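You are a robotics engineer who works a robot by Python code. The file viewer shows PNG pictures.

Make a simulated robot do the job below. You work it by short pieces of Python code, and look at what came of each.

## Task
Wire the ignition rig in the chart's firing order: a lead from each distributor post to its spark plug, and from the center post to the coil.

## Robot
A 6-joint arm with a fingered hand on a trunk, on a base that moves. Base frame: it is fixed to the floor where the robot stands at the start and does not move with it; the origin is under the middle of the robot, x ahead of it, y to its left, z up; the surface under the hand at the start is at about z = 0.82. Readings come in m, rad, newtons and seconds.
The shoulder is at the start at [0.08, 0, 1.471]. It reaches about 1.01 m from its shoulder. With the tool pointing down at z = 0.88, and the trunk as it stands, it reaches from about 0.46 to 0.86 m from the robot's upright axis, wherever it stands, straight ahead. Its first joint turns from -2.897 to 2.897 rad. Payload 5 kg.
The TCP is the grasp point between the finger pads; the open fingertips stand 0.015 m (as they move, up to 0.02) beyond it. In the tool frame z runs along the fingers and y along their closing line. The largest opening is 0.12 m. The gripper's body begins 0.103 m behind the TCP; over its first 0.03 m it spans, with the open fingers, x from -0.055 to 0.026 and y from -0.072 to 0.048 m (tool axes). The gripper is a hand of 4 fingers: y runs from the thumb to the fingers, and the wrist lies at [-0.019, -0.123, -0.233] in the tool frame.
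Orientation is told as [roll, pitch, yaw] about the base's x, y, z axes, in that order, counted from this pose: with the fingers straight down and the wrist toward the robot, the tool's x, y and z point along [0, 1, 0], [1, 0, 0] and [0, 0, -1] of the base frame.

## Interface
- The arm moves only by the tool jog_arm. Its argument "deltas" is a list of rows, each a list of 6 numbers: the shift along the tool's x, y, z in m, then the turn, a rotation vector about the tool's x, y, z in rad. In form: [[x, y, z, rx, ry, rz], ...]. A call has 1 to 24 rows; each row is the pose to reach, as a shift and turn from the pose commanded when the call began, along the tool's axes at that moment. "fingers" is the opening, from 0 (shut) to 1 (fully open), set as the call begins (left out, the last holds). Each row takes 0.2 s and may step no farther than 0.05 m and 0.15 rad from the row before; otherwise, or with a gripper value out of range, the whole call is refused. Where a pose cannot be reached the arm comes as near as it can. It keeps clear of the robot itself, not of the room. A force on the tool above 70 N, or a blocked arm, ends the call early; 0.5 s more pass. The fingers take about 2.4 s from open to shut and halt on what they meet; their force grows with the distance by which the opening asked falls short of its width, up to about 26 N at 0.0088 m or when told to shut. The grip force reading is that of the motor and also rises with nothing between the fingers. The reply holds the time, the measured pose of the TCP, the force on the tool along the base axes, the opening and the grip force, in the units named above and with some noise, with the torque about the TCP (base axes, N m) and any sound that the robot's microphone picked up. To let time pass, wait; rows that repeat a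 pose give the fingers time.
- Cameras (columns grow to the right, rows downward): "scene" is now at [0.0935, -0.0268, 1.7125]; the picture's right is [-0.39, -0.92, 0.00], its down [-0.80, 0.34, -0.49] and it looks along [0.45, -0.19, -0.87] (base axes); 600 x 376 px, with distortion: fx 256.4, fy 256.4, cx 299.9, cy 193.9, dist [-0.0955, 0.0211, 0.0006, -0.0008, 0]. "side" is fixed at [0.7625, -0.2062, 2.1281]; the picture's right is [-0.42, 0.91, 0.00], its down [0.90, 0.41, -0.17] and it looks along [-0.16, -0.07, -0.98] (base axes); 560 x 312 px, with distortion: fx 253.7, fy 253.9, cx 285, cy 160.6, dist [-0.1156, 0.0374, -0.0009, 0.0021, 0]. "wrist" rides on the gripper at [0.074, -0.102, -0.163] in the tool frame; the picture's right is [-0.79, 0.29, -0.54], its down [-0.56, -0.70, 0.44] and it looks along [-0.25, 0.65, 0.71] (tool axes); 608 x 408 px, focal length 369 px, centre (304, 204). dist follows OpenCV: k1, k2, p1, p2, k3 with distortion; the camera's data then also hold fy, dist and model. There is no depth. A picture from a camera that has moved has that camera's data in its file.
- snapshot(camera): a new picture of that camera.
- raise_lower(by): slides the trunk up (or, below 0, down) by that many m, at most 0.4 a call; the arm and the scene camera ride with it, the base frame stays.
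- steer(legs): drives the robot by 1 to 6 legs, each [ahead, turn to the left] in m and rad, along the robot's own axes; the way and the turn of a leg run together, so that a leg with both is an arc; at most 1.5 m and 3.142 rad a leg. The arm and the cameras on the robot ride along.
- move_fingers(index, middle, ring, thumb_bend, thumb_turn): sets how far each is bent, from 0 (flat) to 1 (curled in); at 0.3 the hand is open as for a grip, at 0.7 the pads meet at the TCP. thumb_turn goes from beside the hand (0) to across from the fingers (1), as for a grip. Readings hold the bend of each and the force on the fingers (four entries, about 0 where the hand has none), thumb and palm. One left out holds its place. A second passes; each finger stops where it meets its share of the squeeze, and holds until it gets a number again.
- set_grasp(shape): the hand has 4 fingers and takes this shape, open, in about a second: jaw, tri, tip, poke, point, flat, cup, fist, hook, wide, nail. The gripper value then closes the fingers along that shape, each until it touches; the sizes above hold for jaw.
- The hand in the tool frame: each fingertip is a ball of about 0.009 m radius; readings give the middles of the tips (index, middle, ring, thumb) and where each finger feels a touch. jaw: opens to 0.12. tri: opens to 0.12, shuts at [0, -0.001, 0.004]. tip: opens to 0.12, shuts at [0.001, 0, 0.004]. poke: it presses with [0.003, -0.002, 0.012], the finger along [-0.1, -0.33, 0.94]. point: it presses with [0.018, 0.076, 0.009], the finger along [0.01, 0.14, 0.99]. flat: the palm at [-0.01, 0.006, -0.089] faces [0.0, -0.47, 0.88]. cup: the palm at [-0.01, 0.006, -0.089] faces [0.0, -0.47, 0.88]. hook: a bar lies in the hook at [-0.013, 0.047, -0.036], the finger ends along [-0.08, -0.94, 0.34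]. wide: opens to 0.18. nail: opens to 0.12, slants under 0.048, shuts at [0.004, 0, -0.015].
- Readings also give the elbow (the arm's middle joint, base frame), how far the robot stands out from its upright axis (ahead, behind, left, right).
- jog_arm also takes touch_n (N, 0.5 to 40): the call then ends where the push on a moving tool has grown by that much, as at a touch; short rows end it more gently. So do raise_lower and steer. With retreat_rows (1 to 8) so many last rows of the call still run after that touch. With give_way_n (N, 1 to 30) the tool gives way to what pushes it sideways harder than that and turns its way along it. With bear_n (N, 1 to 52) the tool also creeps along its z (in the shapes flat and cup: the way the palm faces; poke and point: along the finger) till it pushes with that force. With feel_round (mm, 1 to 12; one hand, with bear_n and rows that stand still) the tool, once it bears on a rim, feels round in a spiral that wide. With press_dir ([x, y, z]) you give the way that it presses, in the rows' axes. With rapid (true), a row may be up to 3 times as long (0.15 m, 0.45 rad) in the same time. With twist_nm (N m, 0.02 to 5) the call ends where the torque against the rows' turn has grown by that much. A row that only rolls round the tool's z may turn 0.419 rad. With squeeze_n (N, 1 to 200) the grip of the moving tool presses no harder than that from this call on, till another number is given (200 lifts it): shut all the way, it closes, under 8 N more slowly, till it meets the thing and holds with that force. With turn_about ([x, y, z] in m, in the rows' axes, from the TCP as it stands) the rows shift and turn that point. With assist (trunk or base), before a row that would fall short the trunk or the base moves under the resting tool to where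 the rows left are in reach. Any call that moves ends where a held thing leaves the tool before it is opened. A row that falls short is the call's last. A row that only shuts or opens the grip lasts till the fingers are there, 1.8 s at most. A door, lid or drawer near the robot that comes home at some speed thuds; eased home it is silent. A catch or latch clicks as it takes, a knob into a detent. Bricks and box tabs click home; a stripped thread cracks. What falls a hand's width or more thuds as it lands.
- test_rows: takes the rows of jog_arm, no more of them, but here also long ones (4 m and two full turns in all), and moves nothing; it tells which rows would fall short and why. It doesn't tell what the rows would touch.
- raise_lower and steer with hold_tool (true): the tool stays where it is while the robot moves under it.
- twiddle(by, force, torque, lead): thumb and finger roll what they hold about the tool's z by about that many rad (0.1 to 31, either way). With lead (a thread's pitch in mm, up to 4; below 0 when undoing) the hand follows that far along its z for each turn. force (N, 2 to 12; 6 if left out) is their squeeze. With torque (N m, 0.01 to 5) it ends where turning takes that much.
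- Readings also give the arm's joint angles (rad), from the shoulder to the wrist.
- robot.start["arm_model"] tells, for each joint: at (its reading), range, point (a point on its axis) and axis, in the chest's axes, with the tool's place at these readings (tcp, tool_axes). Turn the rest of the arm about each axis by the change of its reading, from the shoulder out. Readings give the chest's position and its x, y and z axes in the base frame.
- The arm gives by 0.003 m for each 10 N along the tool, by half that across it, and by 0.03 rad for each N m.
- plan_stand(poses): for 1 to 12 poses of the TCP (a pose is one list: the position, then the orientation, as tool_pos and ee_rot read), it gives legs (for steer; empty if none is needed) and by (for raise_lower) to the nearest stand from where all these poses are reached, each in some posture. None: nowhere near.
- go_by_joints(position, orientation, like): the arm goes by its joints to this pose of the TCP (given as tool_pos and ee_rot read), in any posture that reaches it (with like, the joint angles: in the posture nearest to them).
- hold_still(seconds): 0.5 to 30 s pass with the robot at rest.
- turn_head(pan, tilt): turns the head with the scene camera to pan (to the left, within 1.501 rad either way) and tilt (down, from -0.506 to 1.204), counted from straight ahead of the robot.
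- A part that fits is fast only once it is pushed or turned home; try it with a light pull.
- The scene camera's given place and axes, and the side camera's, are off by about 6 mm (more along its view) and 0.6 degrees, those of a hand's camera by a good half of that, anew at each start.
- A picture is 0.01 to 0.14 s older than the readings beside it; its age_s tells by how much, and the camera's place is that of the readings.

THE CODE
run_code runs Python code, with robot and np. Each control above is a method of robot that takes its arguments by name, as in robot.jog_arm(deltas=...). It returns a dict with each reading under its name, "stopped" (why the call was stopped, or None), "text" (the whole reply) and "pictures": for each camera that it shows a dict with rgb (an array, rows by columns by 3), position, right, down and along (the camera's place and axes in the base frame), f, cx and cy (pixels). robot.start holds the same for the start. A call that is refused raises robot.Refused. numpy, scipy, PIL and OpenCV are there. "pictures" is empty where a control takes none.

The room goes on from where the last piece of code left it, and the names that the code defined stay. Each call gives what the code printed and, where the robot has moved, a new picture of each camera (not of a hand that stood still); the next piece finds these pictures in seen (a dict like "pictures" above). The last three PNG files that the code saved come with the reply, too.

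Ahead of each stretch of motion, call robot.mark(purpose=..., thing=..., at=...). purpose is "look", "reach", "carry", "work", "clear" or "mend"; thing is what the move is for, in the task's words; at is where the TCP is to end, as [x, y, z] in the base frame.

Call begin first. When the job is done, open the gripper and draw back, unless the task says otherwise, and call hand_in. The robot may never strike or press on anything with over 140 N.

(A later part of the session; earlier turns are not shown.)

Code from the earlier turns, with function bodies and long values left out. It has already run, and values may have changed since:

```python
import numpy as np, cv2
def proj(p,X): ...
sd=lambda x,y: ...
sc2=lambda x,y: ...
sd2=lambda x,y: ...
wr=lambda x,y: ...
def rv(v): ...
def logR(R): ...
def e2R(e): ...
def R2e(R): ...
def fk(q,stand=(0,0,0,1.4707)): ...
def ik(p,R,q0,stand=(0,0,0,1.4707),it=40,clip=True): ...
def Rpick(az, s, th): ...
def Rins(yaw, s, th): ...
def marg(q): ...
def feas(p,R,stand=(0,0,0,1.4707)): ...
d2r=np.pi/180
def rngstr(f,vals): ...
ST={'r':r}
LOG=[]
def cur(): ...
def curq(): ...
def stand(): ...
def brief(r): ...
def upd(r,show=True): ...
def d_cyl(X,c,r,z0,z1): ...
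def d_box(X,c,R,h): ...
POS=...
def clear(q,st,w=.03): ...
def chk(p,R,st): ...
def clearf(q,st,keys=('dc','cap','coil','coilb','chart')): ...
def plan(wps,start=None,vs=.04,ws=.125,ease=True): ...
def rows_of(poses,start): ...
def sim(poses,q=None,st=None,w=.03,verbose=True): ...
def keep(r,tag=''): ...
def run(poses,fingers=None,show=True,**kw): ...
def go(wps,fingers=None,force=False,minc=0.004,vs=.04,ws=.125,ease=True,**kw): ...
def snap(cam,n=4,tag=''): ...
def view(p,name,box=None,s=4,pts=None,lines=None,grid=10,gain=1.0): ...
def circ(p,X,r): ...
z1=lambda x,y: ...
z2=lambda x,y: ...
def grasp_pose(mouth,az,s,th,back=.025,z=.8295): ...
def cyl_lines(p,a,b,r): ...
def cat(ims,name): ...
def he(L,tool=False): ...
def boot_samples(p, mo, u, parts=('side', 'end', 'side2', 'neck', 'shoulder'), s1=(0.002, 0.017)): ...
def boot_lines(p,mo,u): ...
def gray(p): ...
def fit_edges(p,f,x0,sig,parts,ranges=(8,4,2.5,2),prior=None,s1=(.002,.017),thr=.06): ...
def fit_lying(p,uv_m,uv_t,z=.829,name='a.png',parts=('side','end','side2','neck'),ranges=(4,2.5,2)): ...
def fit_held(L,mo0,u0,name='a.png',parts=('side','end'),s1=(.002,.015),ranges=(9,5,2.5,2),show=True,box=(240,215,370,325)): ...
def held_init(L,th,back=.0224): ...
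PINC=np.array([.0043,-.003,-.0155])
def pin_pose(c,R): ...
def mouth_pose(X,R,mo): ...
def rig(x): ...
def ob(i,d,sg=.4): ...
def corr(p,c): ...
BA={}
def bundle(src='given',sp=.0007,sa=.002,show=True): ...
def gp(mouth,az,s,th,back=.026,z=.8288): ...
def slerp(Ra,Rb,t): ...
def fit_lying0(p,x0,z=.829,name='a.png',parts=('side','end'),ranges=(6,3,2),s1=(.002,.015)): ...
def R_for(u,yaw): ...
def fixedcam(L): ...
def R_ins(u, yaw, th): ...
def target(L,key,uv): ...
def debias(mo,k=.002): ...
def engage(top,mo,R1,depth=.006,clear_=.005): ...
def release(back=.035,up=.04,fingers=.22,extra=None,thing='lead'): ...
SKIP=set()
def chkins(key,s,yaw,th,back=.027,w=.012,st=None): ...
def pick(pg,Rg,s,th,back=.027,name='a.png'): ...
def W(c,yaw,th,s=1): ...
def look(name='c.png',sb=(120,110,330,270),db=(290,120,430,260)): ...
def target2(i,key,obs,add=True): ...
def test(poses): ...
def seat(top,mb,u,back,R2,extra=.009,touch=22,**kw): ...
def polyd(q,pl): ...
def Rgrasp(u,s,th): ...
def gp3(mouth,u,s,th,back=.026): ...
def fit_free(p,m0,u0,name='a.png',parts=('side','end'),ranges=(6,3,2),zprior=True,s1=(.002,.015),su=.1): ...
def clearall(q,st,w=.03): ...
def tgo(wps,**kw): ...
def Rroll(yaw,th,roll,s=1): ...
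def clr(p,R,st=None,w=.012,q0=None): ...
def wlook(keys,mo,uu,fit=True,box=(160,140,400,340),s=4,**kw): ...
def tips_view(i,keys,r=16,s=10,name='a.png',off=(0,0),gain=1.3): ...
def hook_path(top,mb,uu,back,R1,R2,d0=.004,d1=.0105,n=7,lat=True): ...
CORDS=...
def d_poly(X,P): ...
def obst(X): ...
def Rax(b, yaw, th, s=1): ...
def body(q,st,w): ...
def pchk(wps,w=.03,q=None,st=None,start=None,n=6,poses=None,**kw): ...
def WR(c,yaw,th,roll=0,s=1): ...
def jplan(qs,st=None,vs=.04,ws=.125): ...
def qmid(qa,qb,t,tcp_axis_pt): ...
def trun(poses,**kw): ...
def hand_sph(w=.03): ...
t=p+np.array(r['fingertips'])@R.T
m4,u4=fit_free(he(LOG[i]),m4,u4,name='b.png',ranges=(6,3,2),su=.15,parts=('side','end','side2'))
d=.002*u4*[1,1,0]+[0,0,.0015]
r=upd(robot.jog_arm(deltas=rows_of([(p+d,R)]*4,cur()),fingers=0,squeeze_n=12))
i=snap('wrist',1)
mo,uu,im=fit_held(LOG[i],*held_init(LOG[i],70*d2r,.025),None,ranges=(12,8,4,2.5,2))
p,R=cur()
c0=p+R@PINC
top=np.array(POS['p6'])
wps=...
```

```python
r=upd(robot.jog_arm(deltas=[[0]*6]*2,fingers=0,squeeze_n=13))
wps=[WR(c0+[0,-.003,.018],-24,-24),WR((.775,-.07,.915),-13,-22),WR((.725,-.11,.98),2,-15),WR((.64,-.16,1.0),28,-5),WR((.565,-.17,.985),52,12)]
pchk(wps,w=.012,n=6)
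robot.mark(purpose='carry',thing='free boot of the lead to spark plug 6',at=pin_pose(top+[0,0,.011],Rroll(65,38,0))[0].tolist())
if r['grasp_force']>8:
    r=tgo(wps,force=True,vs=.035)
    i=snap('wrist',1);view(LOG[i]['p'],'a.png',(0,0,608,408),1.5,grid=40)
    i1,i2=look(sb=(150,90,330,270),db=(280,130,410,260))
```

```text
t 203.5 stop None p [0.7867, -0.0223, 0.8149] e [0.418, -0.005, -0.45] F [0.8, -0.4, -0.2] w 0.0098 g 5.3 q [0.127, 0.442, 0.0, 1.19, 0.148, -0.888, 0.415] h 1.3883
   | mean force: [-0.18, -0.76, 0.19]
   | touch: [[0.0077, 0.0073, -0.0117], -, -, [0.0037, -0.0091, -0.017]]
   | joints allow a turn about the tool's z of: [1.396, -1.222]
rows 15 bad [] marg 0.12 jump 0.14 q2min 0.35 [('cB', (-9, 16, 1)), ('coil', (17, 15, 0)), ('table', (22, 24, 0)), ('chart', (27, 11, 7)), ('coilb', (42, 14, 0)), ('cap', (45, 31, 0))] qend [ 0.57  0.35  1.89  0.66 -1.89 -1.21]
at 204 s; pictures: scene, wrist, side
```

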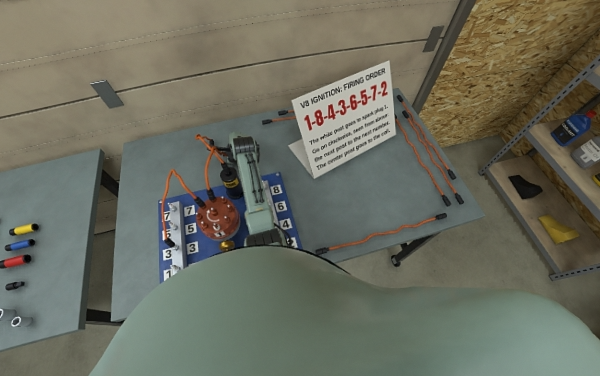

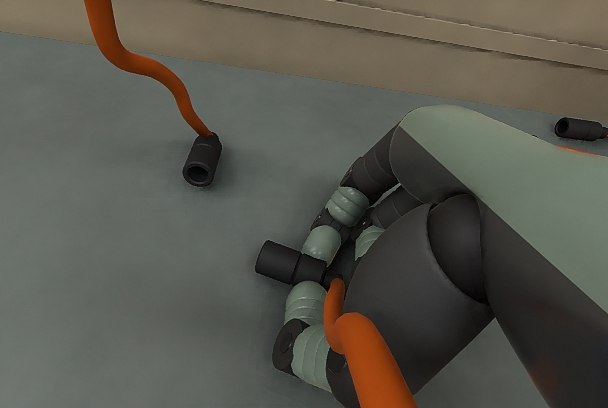

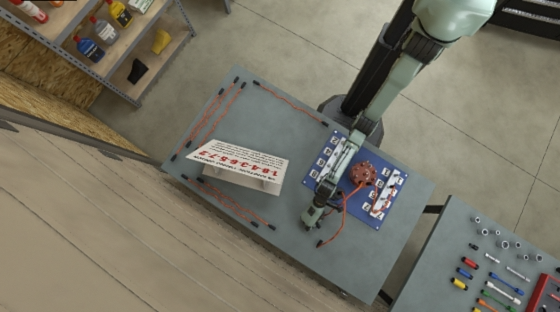

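```python
r=upd(robot.jog_arm(deltas=[[0]*6]*2,fingers=0.035,squeeze_n=14))
i=snap('wrist',1)
mo,uu,im=fit_held(LOG[i],mo,uu,'a.png')
print(r['finger forces'])
```

```text
t 204.1 stop None p [0.7867, -0.0223, 0.8149] e [0.418, -0.005, -0.45] F [0.5, -0.3, 0.7] w 0.0083 g 6.0 q [0.127, 0.442, 0.0, 1.19, 0.148, -0.888, 0.415] h 1.3883
   | mean force: [0.31, -0.05, 0.4]
   | touch: [[0.0071, 0.0068, -0.0118], -, -, [0.0031, -0.0088, -0.0174]]
   | joints allow a turn about the tool's z of: [1.396, -1.222]
held mouth [ 0.0286 -0.001  -0.0016] u [0.8862 0.0309 0.4623] th 62.5 uy 1.8 back 0.0279 off [-0.0004  0.0005  0.0007] (25, 25, 0.12)
[5.9, 0.1, 0.0, 0.0, 5.8, 0.1]
at 204 s; pictures: scene, wrist, side, a.png
```

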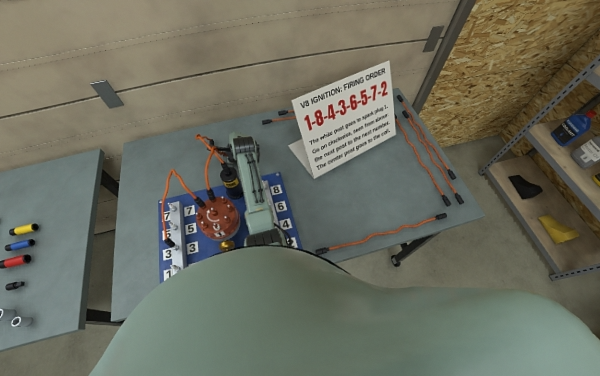

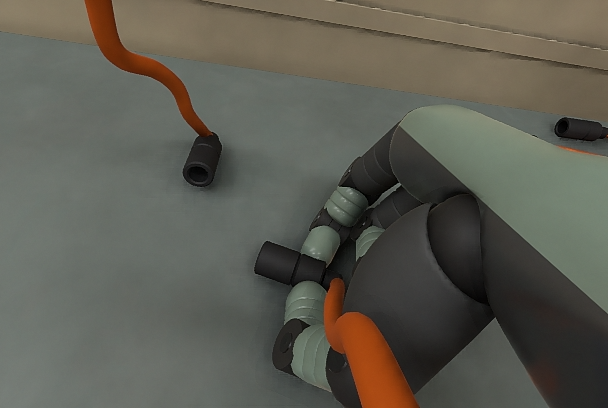

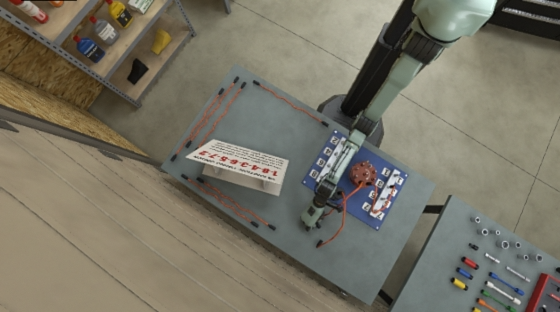

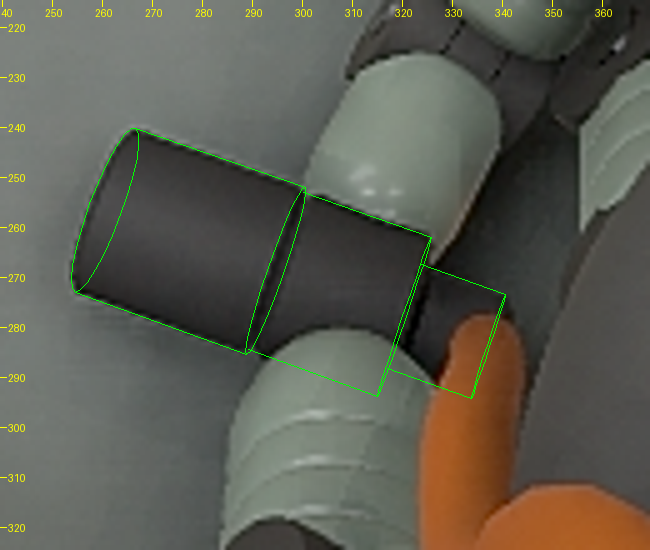

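```python
r=go([WR(c0+[0,-.002,.012],-25,-24)],fingers=0,squeeze_n=14,vs=.004,ease=False,force=True)
i=snap('wrist',1)
mo,uu,im=fit_held(LOG[i],mo,uu,'a.png')
print(r['finger forces'])
```

```text
rows 4 bad [] margin 1.08 jump 0.01 clear (0.007, 'coil', 'wrist', 0) qend [ 0.13  0.45  1.22  0.16 -0.93  0.4 ]
t 205.2 stop None p [0.7863, -0.0245, 0.8264] e [0.416, -0.003, -0.439] F [-0.5, -0.6, 0.1] w 0.0081 g 6.2 q [0.134, 0.442, 0.0, 1.225, 0.159, -0.925, 0.401] h 1.3883
   | touch: [[0.0062, 0.0067, -0.0114], -, -, [0.0019, -0.0092, -0.0168]]
   | joints allow a turn about the tool's z of: [1.396, -1.222]
held mouth [ 0.0283 -0.0018 -0.0018] u [ 0.8941 -0.0019  0.4478] th 63.4 uy -0.1 back 0.0281 off [-0.0006  0.0005  0.0013] (25, 25, 0.14)
[6.4, 0.0, 0.0, 0.1, 5.9, 0.0]
at 205 s; pictures: scene, wrist, side, a.png
```

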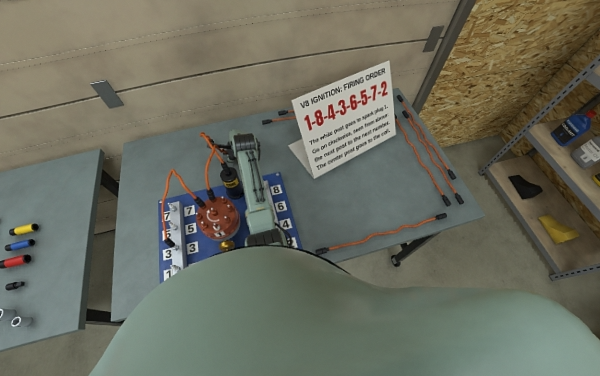

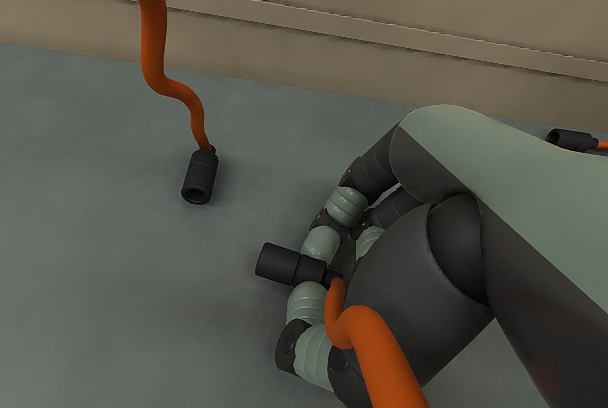

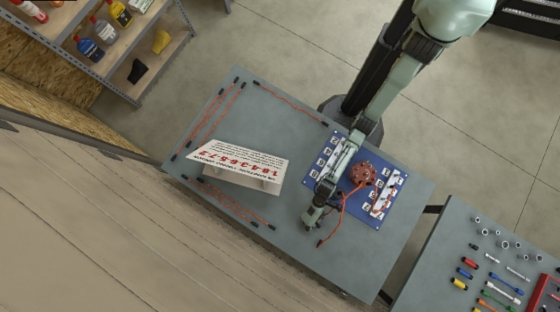

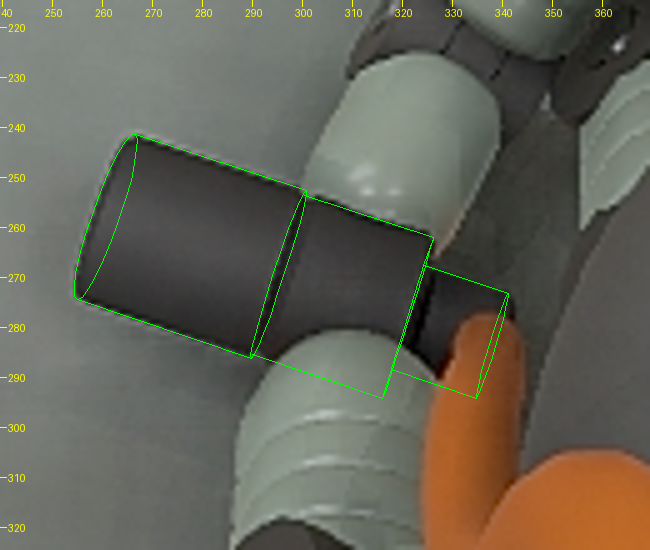

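```python
wps=[WR((.777,-.07,.915),-13,-22),WR((.725,-.11,.98),2,-15),WR((.64,-.16,1.0),28,-5),WR((.565,-.17,.985),52,12)]
r=tgo(wps,force=True,vs=.03,ws=.11)
i=snap('wrist',1);view(LOG[i]['p'],'a.png',(0,0,608,408),1.5,grid=40)
i1,i2=look(sb=(150,90,330,270),db=(280,130,410,260))
```

```text
rows 17 bad [] margin 0.12 jump 0.11 clear (-0.005, 'cB', 'cam', 1) qend [ 0.57  0.35  1.89  0.66 -1.89 -1.21]
t 209.1 stop None p [0.5732, -0.1708, 0.9716] e [-0.216, 0.002, 0.902] F [-0.2, -0.9, 0.4] w 0.0069 g 6.0 q [0.567, 0.351, 0.0, 1.897, 0.656, -1.885, -1.215] h 1.3883
   | touch: [[0.0048, 0.0084, -0.0139], -, -, [0.0018, -0.0085, -0.0167]]
   | joints allow a turn about the tool's z of: [2.618, -0.175]
at 209 s; pictures: scene, wrist, side, a.png, c.png
```

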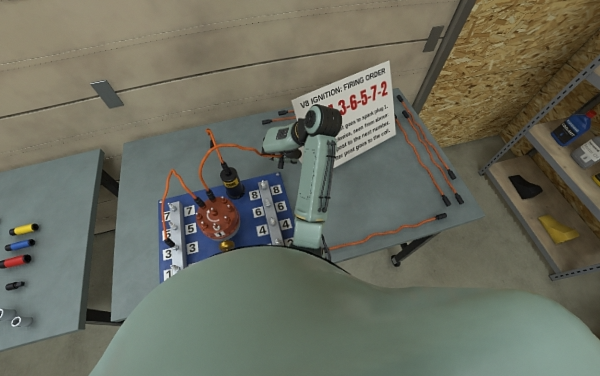

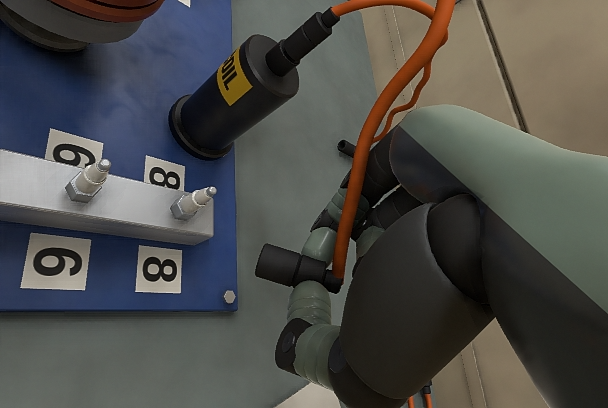

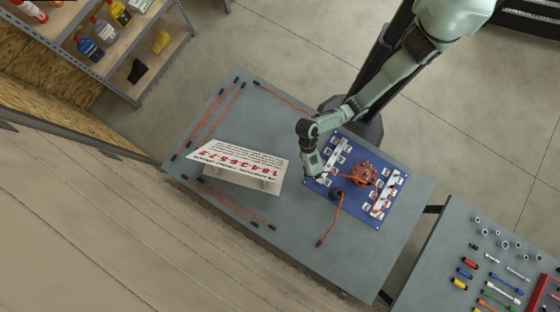

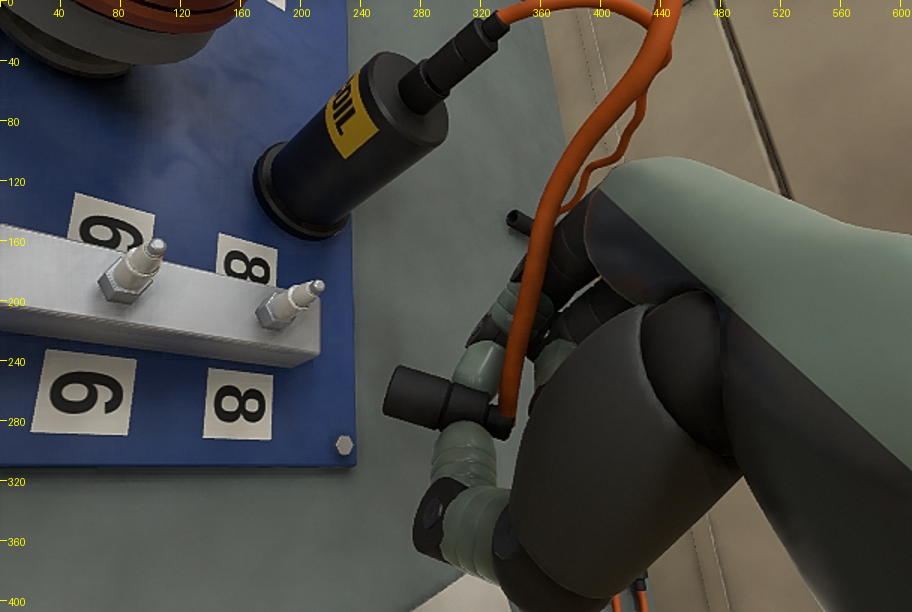

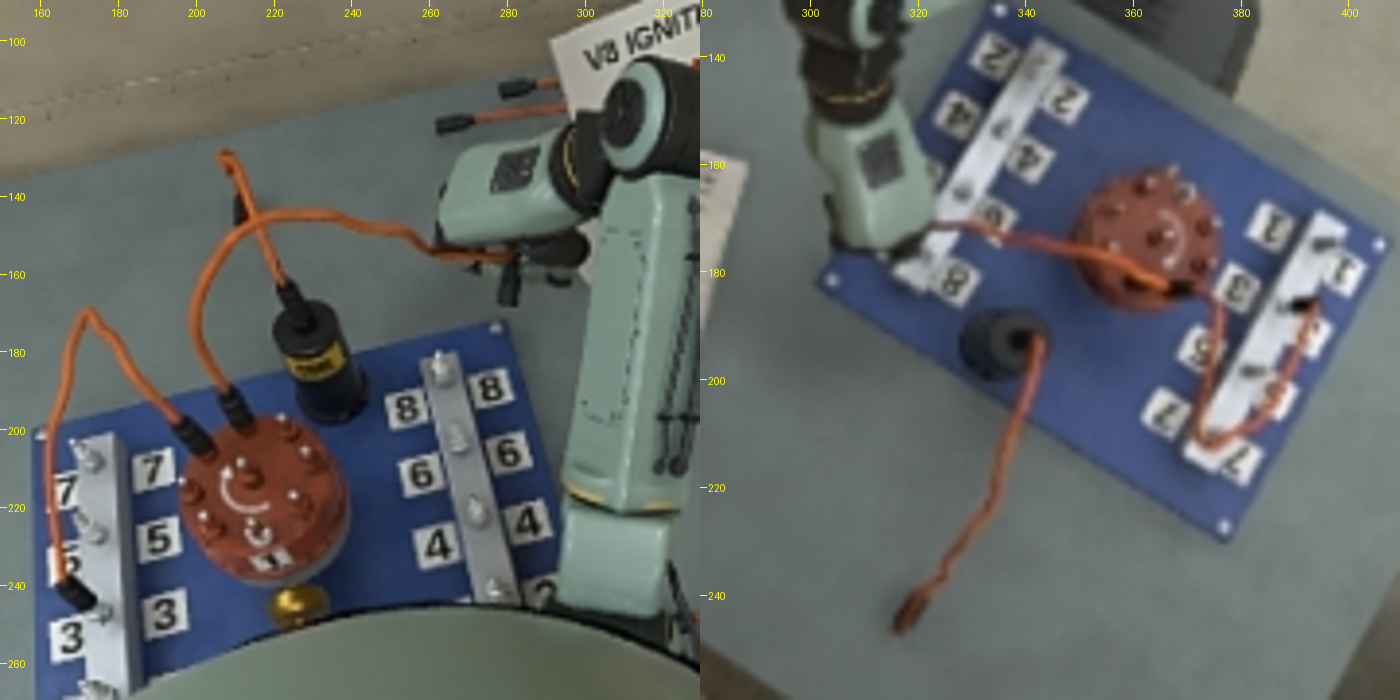

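```python
i=snap('wrist',1)
mo,uu,im=fit_held(LOG[i],mo,uu,'b.png')
print(list(BA['he']['P'].keys()))
tips_view(i,['p6','p8'],r=14,s=14)
CORDS['B']=[(0.6115,0.002,1.0),(0.625,0.004,1.045),(0.68,0.012,1.065),(0.746,0.02,1.02),(0.80,0.03,0.94),(0.887,0.022,0.83)]
for yaw in (-25,-10,5):
    for th in (22,30):
        R1=Rroll(yaw,th,0);g=mouth_pose(top+[0,0,-.004],R1,mo);g2=pin_pose(top+[0,0,.006],Rroll(yaw,th-8,0))
        print(yaw,th,clr(*g),clr(*g2),robot.test_rows(deltas=rows_of([g,g2],cur()))['text'].split('\n')[0][:80])
```

```text
held mouth [ 0.0281 -0.0026 -0.0019] u [ 0.8866 -0.0174  0.4623] th 62.5 uy -1.0 back 0.0283 off [-0.0001  0.0006  0.0001] (25, 25, 0.14)
['p1', 'p2', 'p3', 'p4', 'p5', 'p6', 'p7', 'p8', 'd1', 'd8', 'd4', 'd3', 'd6', 'd5', 'd7', 'd2', 'dc', 'coil', 's7', 's8', 's2', 's1', 'corner', 'Am']
-25 22 ([('p4', (27, 3)), ('d2', (35, 16)), ('d1', (38, 16))], 0.37, -0.04) ([('p4', (25, 3)), ('p8', (26, 0)), ('railR', (38, 24))], 0.37, -0.06) every row is in reach
-25 30 ([('dc', (19, 16)), ('d1', (21, 16)), ('d2', (26, 16))], 0.34, -0.01) ([('dc', (23, 16)), ('p8', (24, 20)), ('p4', (26, 3))], 0.38, -0.03) every row is in reach
-10 22 ([('p4', (29, 3)), ('p8', (34, 0)), ('d2', (42, 16))], 0.32, -0.08) ([('p4', (21, 3)), ('p8', (25, 0)), ('railR', (38, 24))], 0.33, -0.09) every row is in reach
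-10 30 ([('d1', (26, 16)), ('d2', (27, 16)), ('p4', (30, 3))], 0.35, -0.08) ([('p4', (21, 3)), ('p8', (25, 0)), ('d1', (31, 16))], 0.35, -0.09) every row is in reach
5 22 ([('p8', (31, 0)), ('p4', (36, 3)), ('railR', (49, 24))], 0.3, -0.11) ([('p4', (22, 3)), ('p8', (29, 0)), ('railR', (38, 24))], 0.32, -0.1) every row is in reach
5 30 ([('p8', (33, 0)), ('p4', (34, 3)), ('railR', (51, 24))], 0.3, -0.13) ([('p4', (21, 3)), ('p8', (29, 0)), ('railR', (37, 24))], 0.32, -0.13) every row is in reach
at 209 s; pictures: scene, wrist, side, b.png, a.png
```

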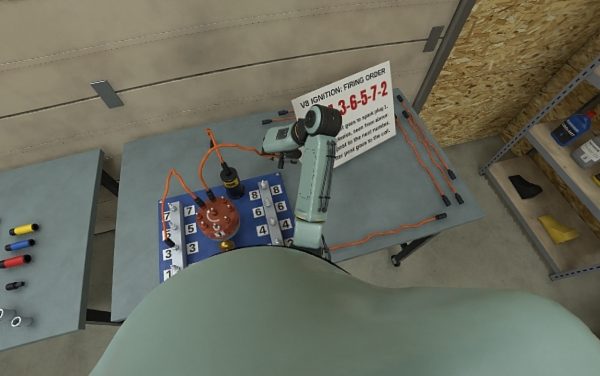

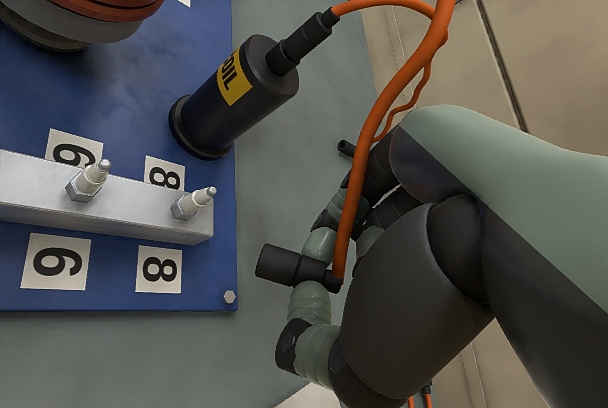

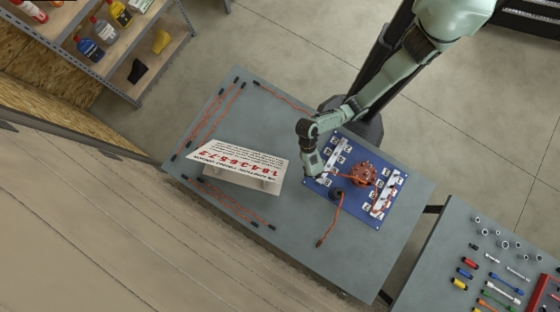

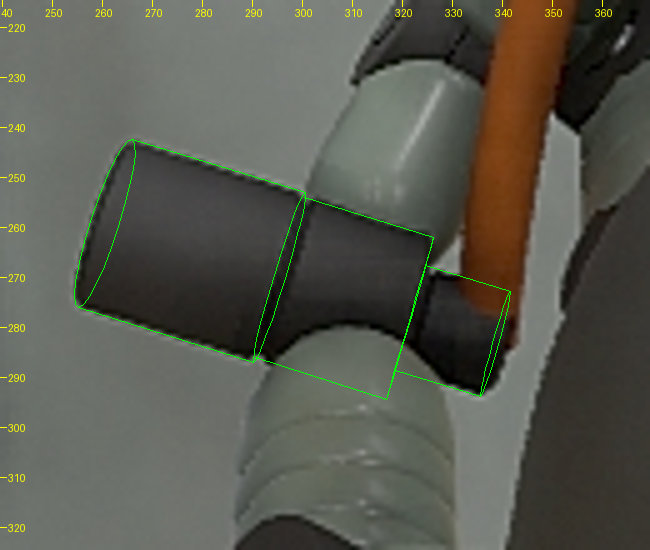

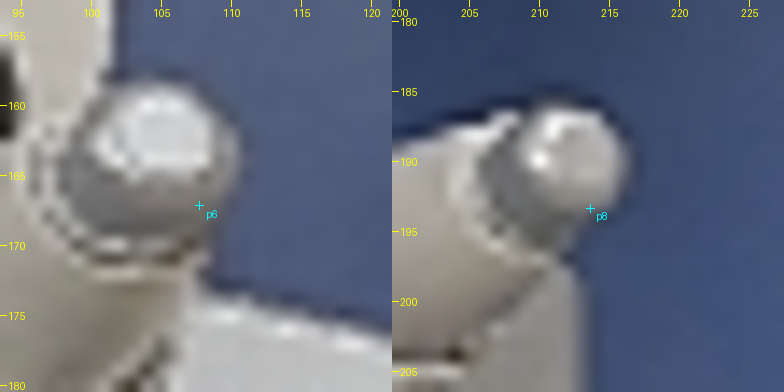

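```python
ob(i,{'p6':(103.8,164.5),'p8':(210.7,191.0)},.5)
old={k:v.copy() for k,v in BA['he']['P'].items()};oldx=BA['he']['x'].copy()
bundle('he',sp=.001,sa=.003)
for k in old: print(k,BA['he']['P'][k].round(4),((BA['he']['P'][k]-old[k])*1000).round(1))
print((BA['he']['x'][:6]-oldx[:6]))
```

```text
he cost 34.2 n 103 rig [ 0.4834  0.0757 -0.1359  0.07    0.1564  0.905   0.4827  0.0757  0.0459  3.0016  0.9822  0.9883  0.6114  0.0021  0.9778  0.0008]
 scene [-0.0014 -0.0031  0.0018  0.0016 -0.0055 -0.0078] side [-0.0011  0.0011  0.0036  0.0027 -0.0035 -0.0016] wrist [ 0.0007 -0.0019 -0.0002  0.0028  0.0029 -0.0033]
   2 [-0.0003  0.0001  0.0005  0.002  -0.0006 -0.0007]
   5 [-0.0004 -0.0002  0.0001 -0.0004  0.0008 -0.0005]
   6 [ 0.0001  0.     -0.0004 -0.0012  0.0013  0.0014]
   21 [-0.0002  0.0005 -0.0002  0.0026  0.0014 -0.0005]
   22 [-0.0001  0.0006  0.0004 -0.001   0.0012 -0.0014]
   26 [-0.0006 -0.0007 -0.0002 -0.0006  0.0012  0.0004]
   32 [ 0.0007  0.0007  0.0008 -0.0007 -0.0016 -0.0005]
   53 [ 0.0006 -0.0003 -0.0005  0.0006 -0.0009  0.0026]
   79 [-0.0002 -0.0008  0.0001 -0.0001 -0.0003 -0.0007]
   86 [-0.0002 -0.0003 -0.0005 -0.0019  0.0004 -0.0005]
   95 [ 0.0005 -0.0007 -0.0003  0.0004 -0.0011 -0.0012]
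   131 [ 0.0004  0.0008  0.0004  0.0012 -0.0011  0.0011]
 worst [(0.9, 4, 'p6'), (1.0, 3, 'p8'), (1.0, 22, 'd5'), (1.3, 4, 'p4'), (1.4, 4, 'p2')]
p1 [0.4006 0.2448 0.9051] [0. 0. 0.]
p2 [ 0.3601 -0.0669  0.9051] [0. 0. 0.]
p3 [0.47   0.2352 0.9051] [0. 0. 0.]
p4 [ 0.4295 -0.0765  0.9051] [0. 0. 0.]
p5 [0.5394 0.2257 0.9051] [0. 0. 0.]
p6 [ 0.4989 -0.086   0.9051] [0. 0. 0.]
p7 [0.6088 0.2161 0.9051] [0. 0. 0.]
p8 [ 0.5683 -0.0956  0.9051] [0. 0. 0.]
d1 [0.4374 0.0817 0.9824] [0. 0. 0.]
d8 [0.4552 0.1119 0.9824] [0. 0. 0.]
d4 [0.4892 0.1207 0.9824] [0. 0. 0.]
d3 [0.5195 0.1029 0.9824] [0. 0. 0.]
d6 [0.5282 0.0689 0.9824] [0. 0. 0.]
d5 [0.5104 0.0386 0.9824] [0. 0. 0.]
d7 [0.4764 0.0299 0.9824] [0. 0. 0.]
d2 [0.4461 0.0477 0.9824] [0. 0. 0.]
dc [0.4828 0.0753 0.9885] [0. 0. 0.]
coil [0.6115 0.0018 0.978 ] [0. 0. 0.]
s7 [0.6796 0.2685 0.8311] [0. 0. 0.]
s8 [ 0.6198 -0.1622  0.8323] [0. 0. 0.]
s2 [ 0.3059 -0.1205  0.832 ] [0. 0. 0.]
s1 [0.3653 0.3112 0.832 ] [0. 0. 0.]
corner [1.0462 0.3897 0.8192] [0. 0. 0.]
Am [0.7429 0.283  0.8291] [0. 0. 0.]
[0. 0. 0. 0. 0. 0.]
at 209 s; pictures: none, as the robot has not moved
```

```python
top=BA['he']['P']['p6']+[0,0,.0025]
R1=Rroll(-10,30,0);g=mouth_pose(top+[0,0,.013],R1,mo)
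wps=[WR((.56,-.155,.972),22,14),WR((.53,-.125,.955),-6,24),g]
pchk(wps,w=.012,vs=.02,ws=.11)
r=tgo(wps,force=True,vs=.02,ws=.11)
i,mo,uu=wlook(['p6','p8','p4'],mo,uu)
i1,i2=look(sb=(150,90,330,270),db=(280,130,410,260))
```

```text
rows 13 bad [] marg 0.15 jump 0.14 q2min -0.06 [('d1', (41, 16, 12)), ('d2', (42, 16, 12)), ('p4', (43, 3, 12)), ('p8', (46, 0, 11)), ('dc', (60, 16, 12)), ('d7', (61, 16, 10))] qend [-0.03 -0.06  2.25 -0.54 -1.55 -0.15]
rows 13 bad [] margin 0.15 jump 0.14 clear (0.04, 'p4', 'tIP', 12) qend [-0.03 -0.06  2.25 -0.54 -1.55 -0.15]
t 212.1 stop None p [0.4959, -0.1135, 0.9326] e [-0.522, 0.004, -0.165] F [0.6, -0.3, -0.8] w 0.0062 g 6.3 q [-0.016, -0.065, 0.0, 2.253, -0.522, -1.553, -0.162] h 1.3883
   | touch: [[0.0053, 0.0083, -0.0138], -, -, [0.0021, -0.0079, -0.0158]]
   | joints allow a turn about the tool's z of: [1.396, -1.047]
held mouth [ 0.0281 -0.0023 -0.0018] u [ 0.8806 -0.0163  0.4736] th 61.7 uy -0.9 back 0.0284 off [ 0.      0.0009 -0.    ] (25, 25, 0.24)
{'p6': (236.7, 255.6), 'p8': (278.7, 169.6), 'p4': (170.5, 391.3)}
at 212 s; pictures: scene, wrist, side, b.png, a.png, c.png
```

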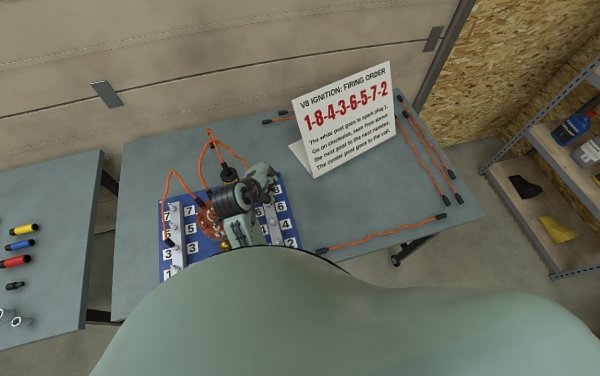

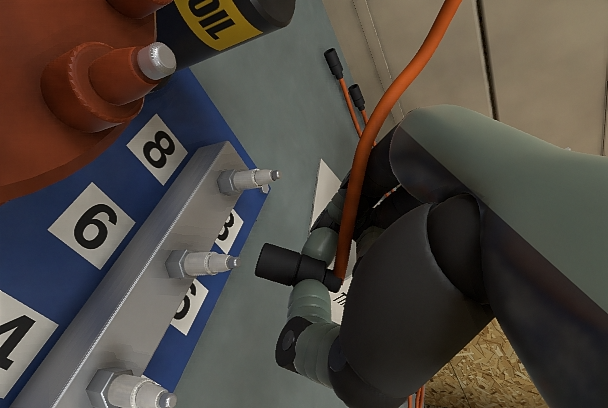

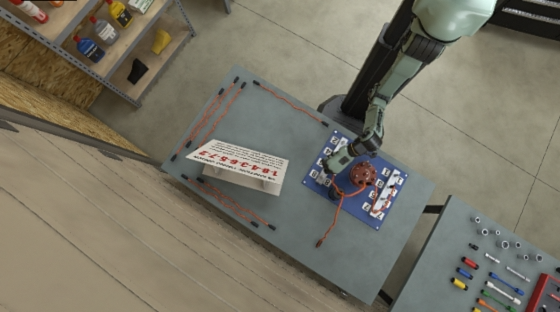

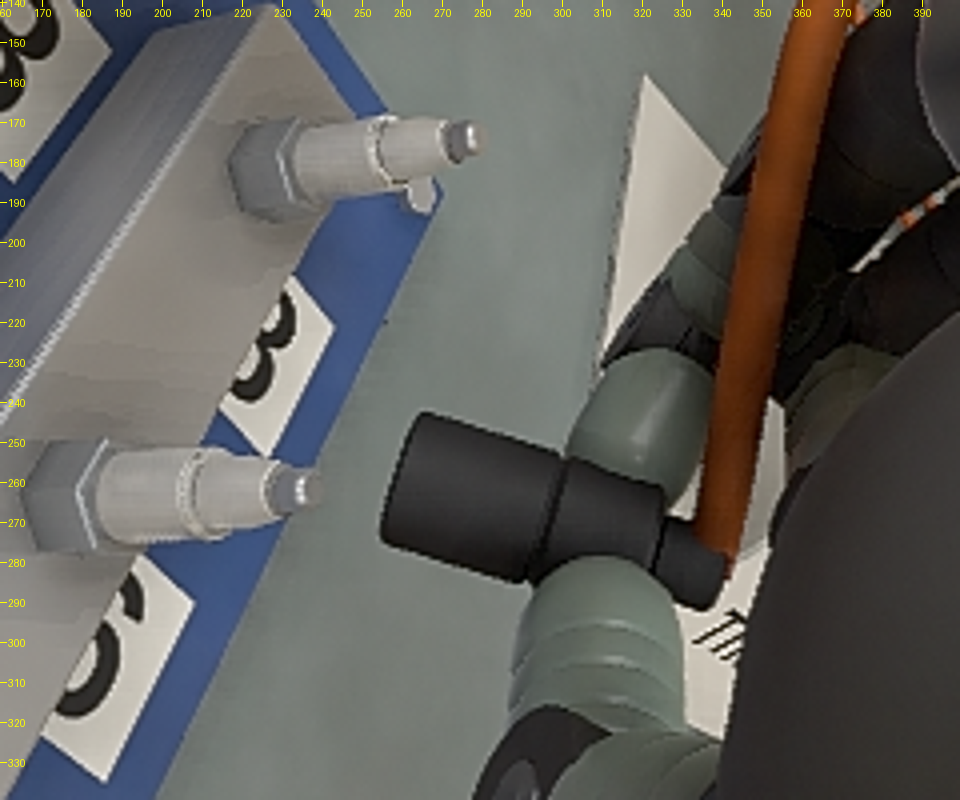

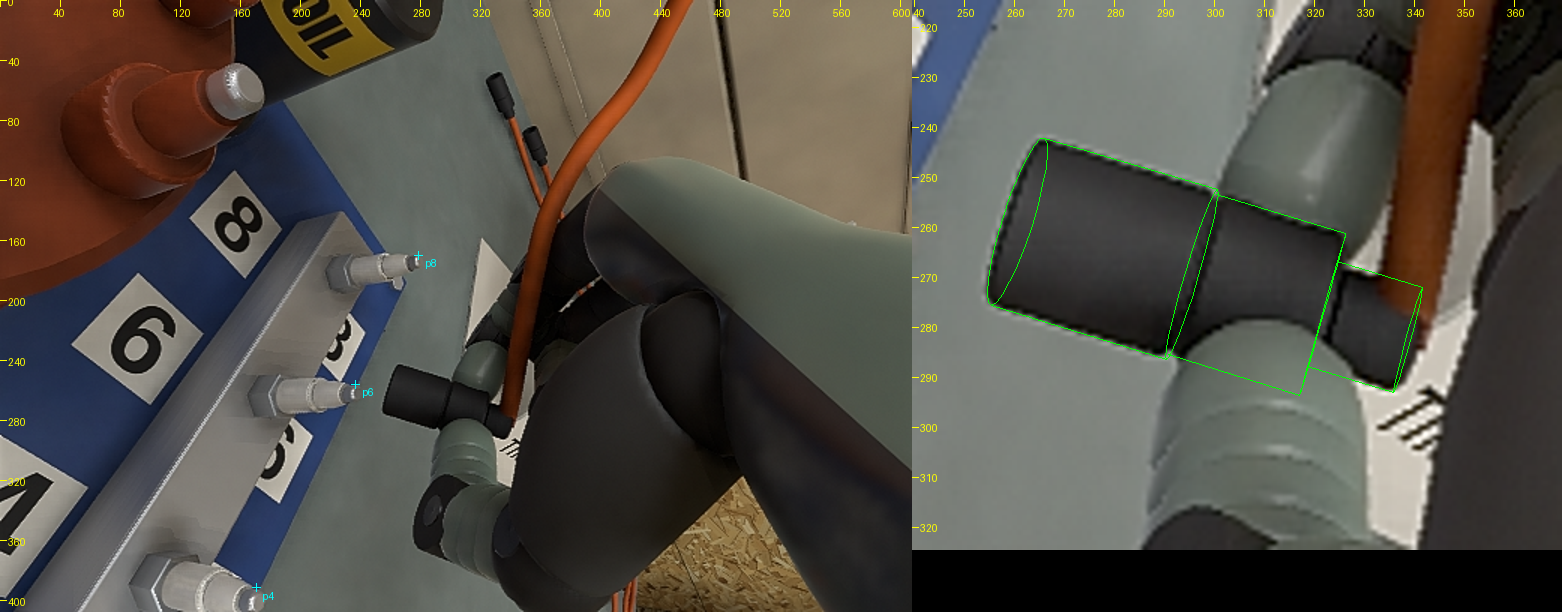

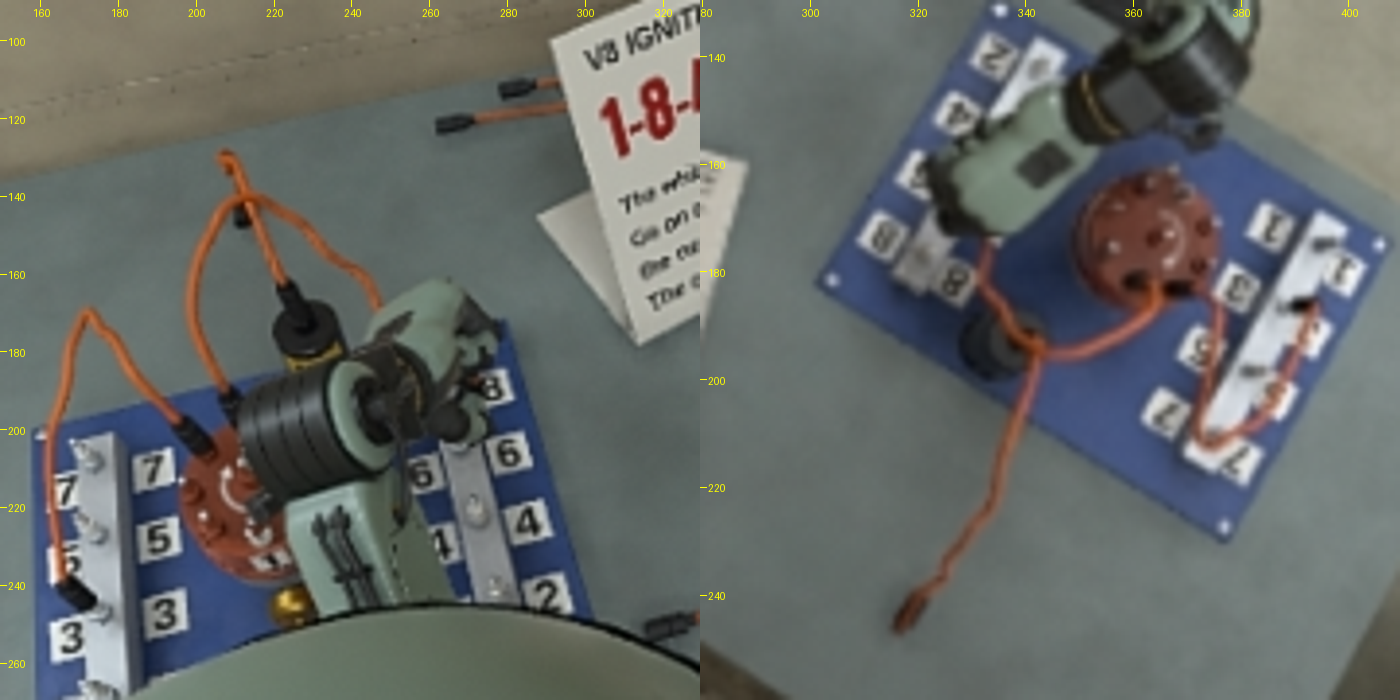

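```python
pw=he(LOG[i]);print({k:proj(pw,BA['he']['P'][k])[0].round(1) for k in ('d5','d7','d2')})
tips_view(i,['p6','p8','p4','d7'],r=20,s=9,off=(-2,5))
```

```text
{'d5': array([197.2, -71.9]), 'd7': array([159.5,  49.7]), 'd2': array([-72.8,  68.2])}
at 212 s; pictures: a.png
```

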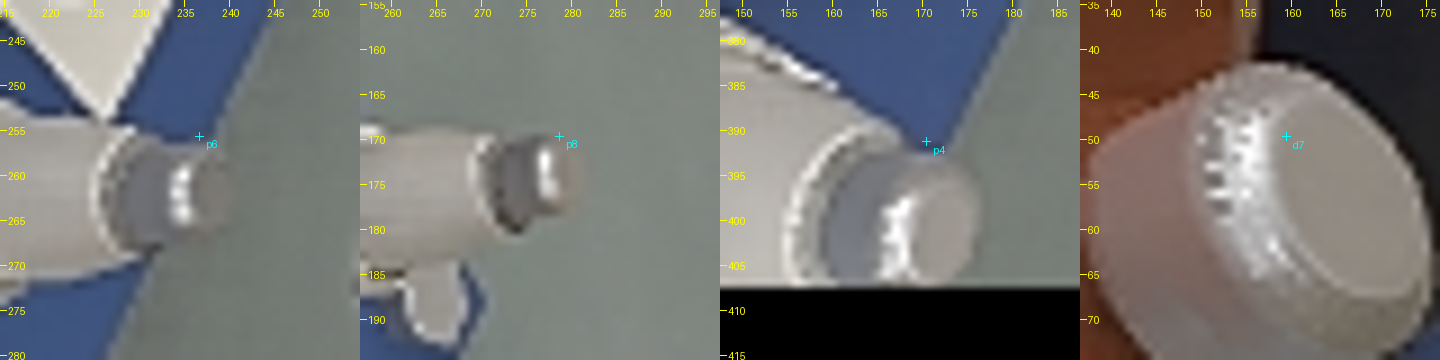

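```python
top=target2(i,'p6',{'p6':(233.8,261.9),'p8':(275.8,174.3),'p4':(167.8,400.5),'d7':(157.3,61.0)})
mb=debias(mo,.0012);back=.0284
R2=Rroll(-10,32,0)
A,B=hook_path(top,mb,uu,back,R1,R2,n=5)
poses=plan([A[0]],vs=.004,ws=.06,ease=False)+A[1:]+B
pchk(None,poses=poses,w=.012)
robot.mark(purpose='work',thing='press the boot onto spark plug 6',at=B[-1][0].tolist())
r=trun(poses,touch_n=6)
i,_,_=wlook(['p6','p8','p4'],mo,uu,fit=False)
print(r['fingertips'])
```

```text
pnp res 0.3 shift [-0.0036 -0.0004 -0.0008]
tilt 32 az -98
rows 11 bad [] marg 0.32 jump 0.01 q2min -0.09 [('d1', (15, 16, 10)), ('p4', (25, 3, 10)), ('d2', (27, 16, 7)), ('p8', (33, 0, 10)), ('d8', (36, 16, 10)), ('d7', (36, 12, 10))] qend [-0.09 -0.09  2.2  -0.6  -1.52 -0.08]
t 214.6 stop stopped in row 10: the force on the tool changed by as much as was asked; the commanded pose now lies on the row's line, as far along as the tool got p [0.495, -0.1068, 0.9152] e [-0.545, 0.001, -0.182] F [1.0, -2.2, 0.0] w 0.0064 g 13.1 q [-0.059, -0.086, 0.0, 2.208, -0.578, -1.517, -0.099] h 1.3882
   | touch: [[0.0064, 0.0077, -0.0119], -, -, [0.0027, -0.0081, -0.0156]]
   | joints allow a turn about the tool's z of: [1.396, -1.047]
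   | stopped in row 10: the force on the tool changed by as much as was asked; the commanded pose now lies on the row's line, as far along as the tool got
{'p6': (270.3, 259.5), 'p8': (305.8, 169.9), 'p4': (214.0, 401.2)}
[[0.0049, 0.0121, -0.0128], [-0.0111, -0.0023, -0.0698], [-0.0331, -0.0031, -0.0777], [0.0027, -0.0149, -0.0169]]
at 215 s; pictures: scene, wrist, side, b.png, a.png
```

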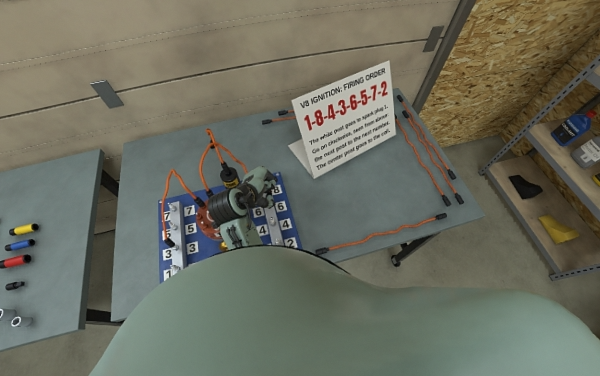

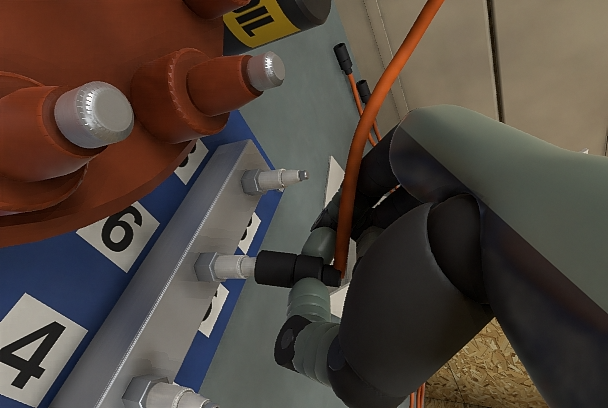

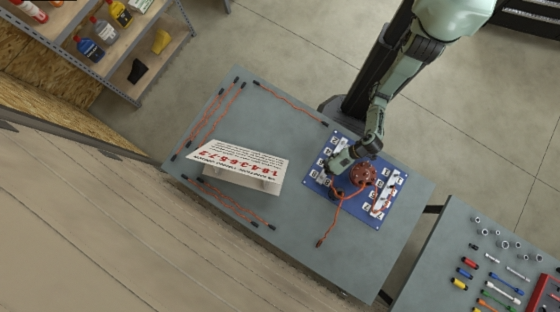

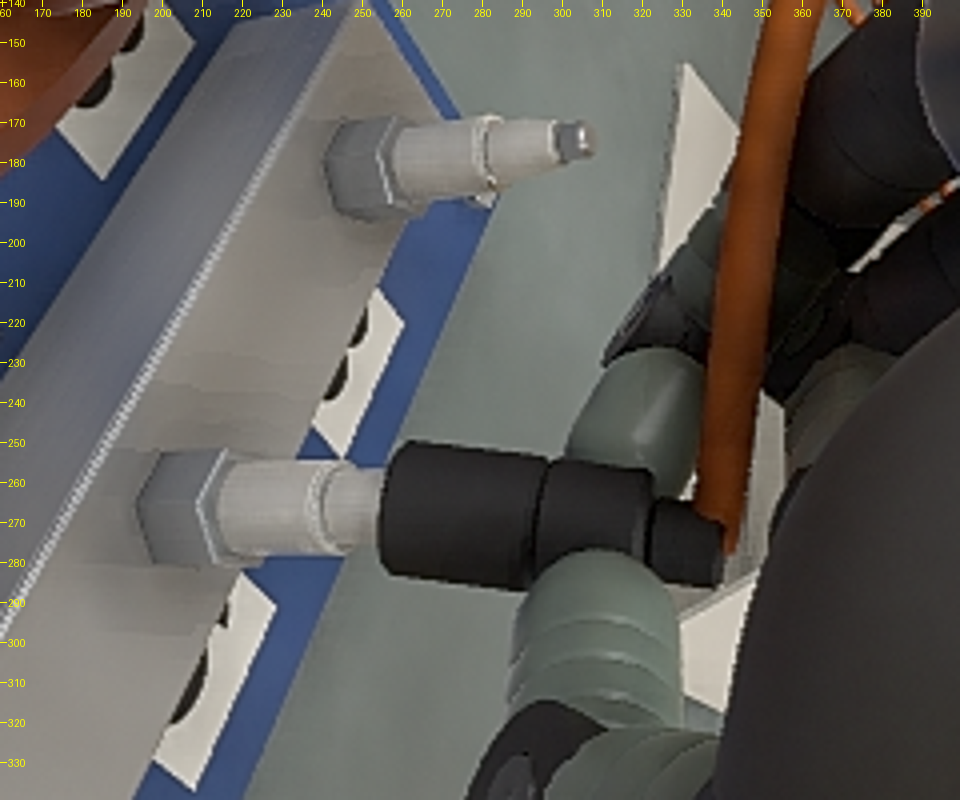

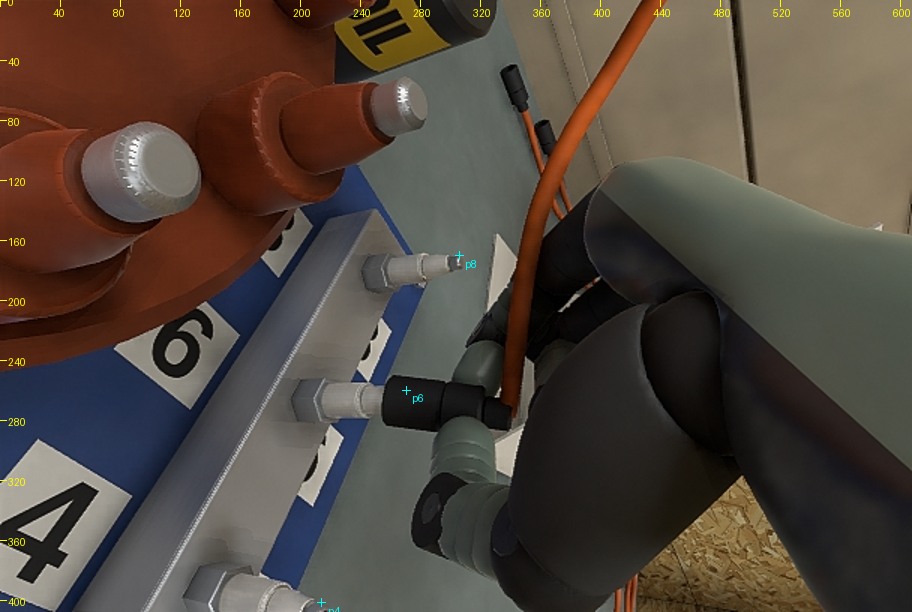

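```python
def press(top,depth=.017,sq=17,touch=24,R2=None,zc=None):
    p,R=cur();t=np.array(ST['r']['fingertips']);cp=(t[0]+t[3])/2;c=p+R@cp;R2=R if R2 is None else R2
    c1=np.r_[top[:2],c[2] if zc is None else zc];print('pinch-top',c-top)
    n=max(1,int(np.ceil(np.linalg.norm(c1-c)/.003)))
    poses=[mouth_pose(c+(c1-c)*k,slerp(R,R2,k),cp) for k in np.linspace(0,1,n+1)[1:]]+[mouth_pose(c1-[0,0,z],R2,cp) for z in np.linspace(0,depth,6)[1:]]
    pchk(None,poses=poses,w=.012,n=3)
    return run(poses,touch_n=touch,fingers=0,squeeze_n=sq)
r=press(top,depth=.017)
i,_,_=wlook(['p6','p8','p4'],mo,uu,fit=False)
```

```text
pinch-top [ 0.0002 -0.0094  0.0191]
rows 9 bad [] marg 0.36 jump 0.01 q2min -0.1 [('d1', (5, 16, 8)), ('p4', (15, 3, 8)), ('d2', (20, 16, 8))] qend [-0.09 -0.1   2.17 -0.6  -1.49 -0.05]
t 216.8 stop None p [0.4966, -0.0966, 0.9078] e [-0.541, -0.016, -0.183] F [3.1, -6.2, 21.8] w 0.007 g 17.2 q [-0.089, -0.094, 0.0, 2.185, -0.599, -1.491, -0.051] h 1.3887
   | touch: [[0.0071, 0.0084, -0.0074], -, -, [0.005, -0.0081, -0.012]]
   | joints allow a turn about the tool's z of: [1.396, -1.222]
   | heard: snap
{'p6': (290.5, 271.0), 'p8': (320.2, 180.5), 'p4': (243.4, 414.1)}
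at 217 s; pictures: scene, wrist, side, b.png, a.png
```

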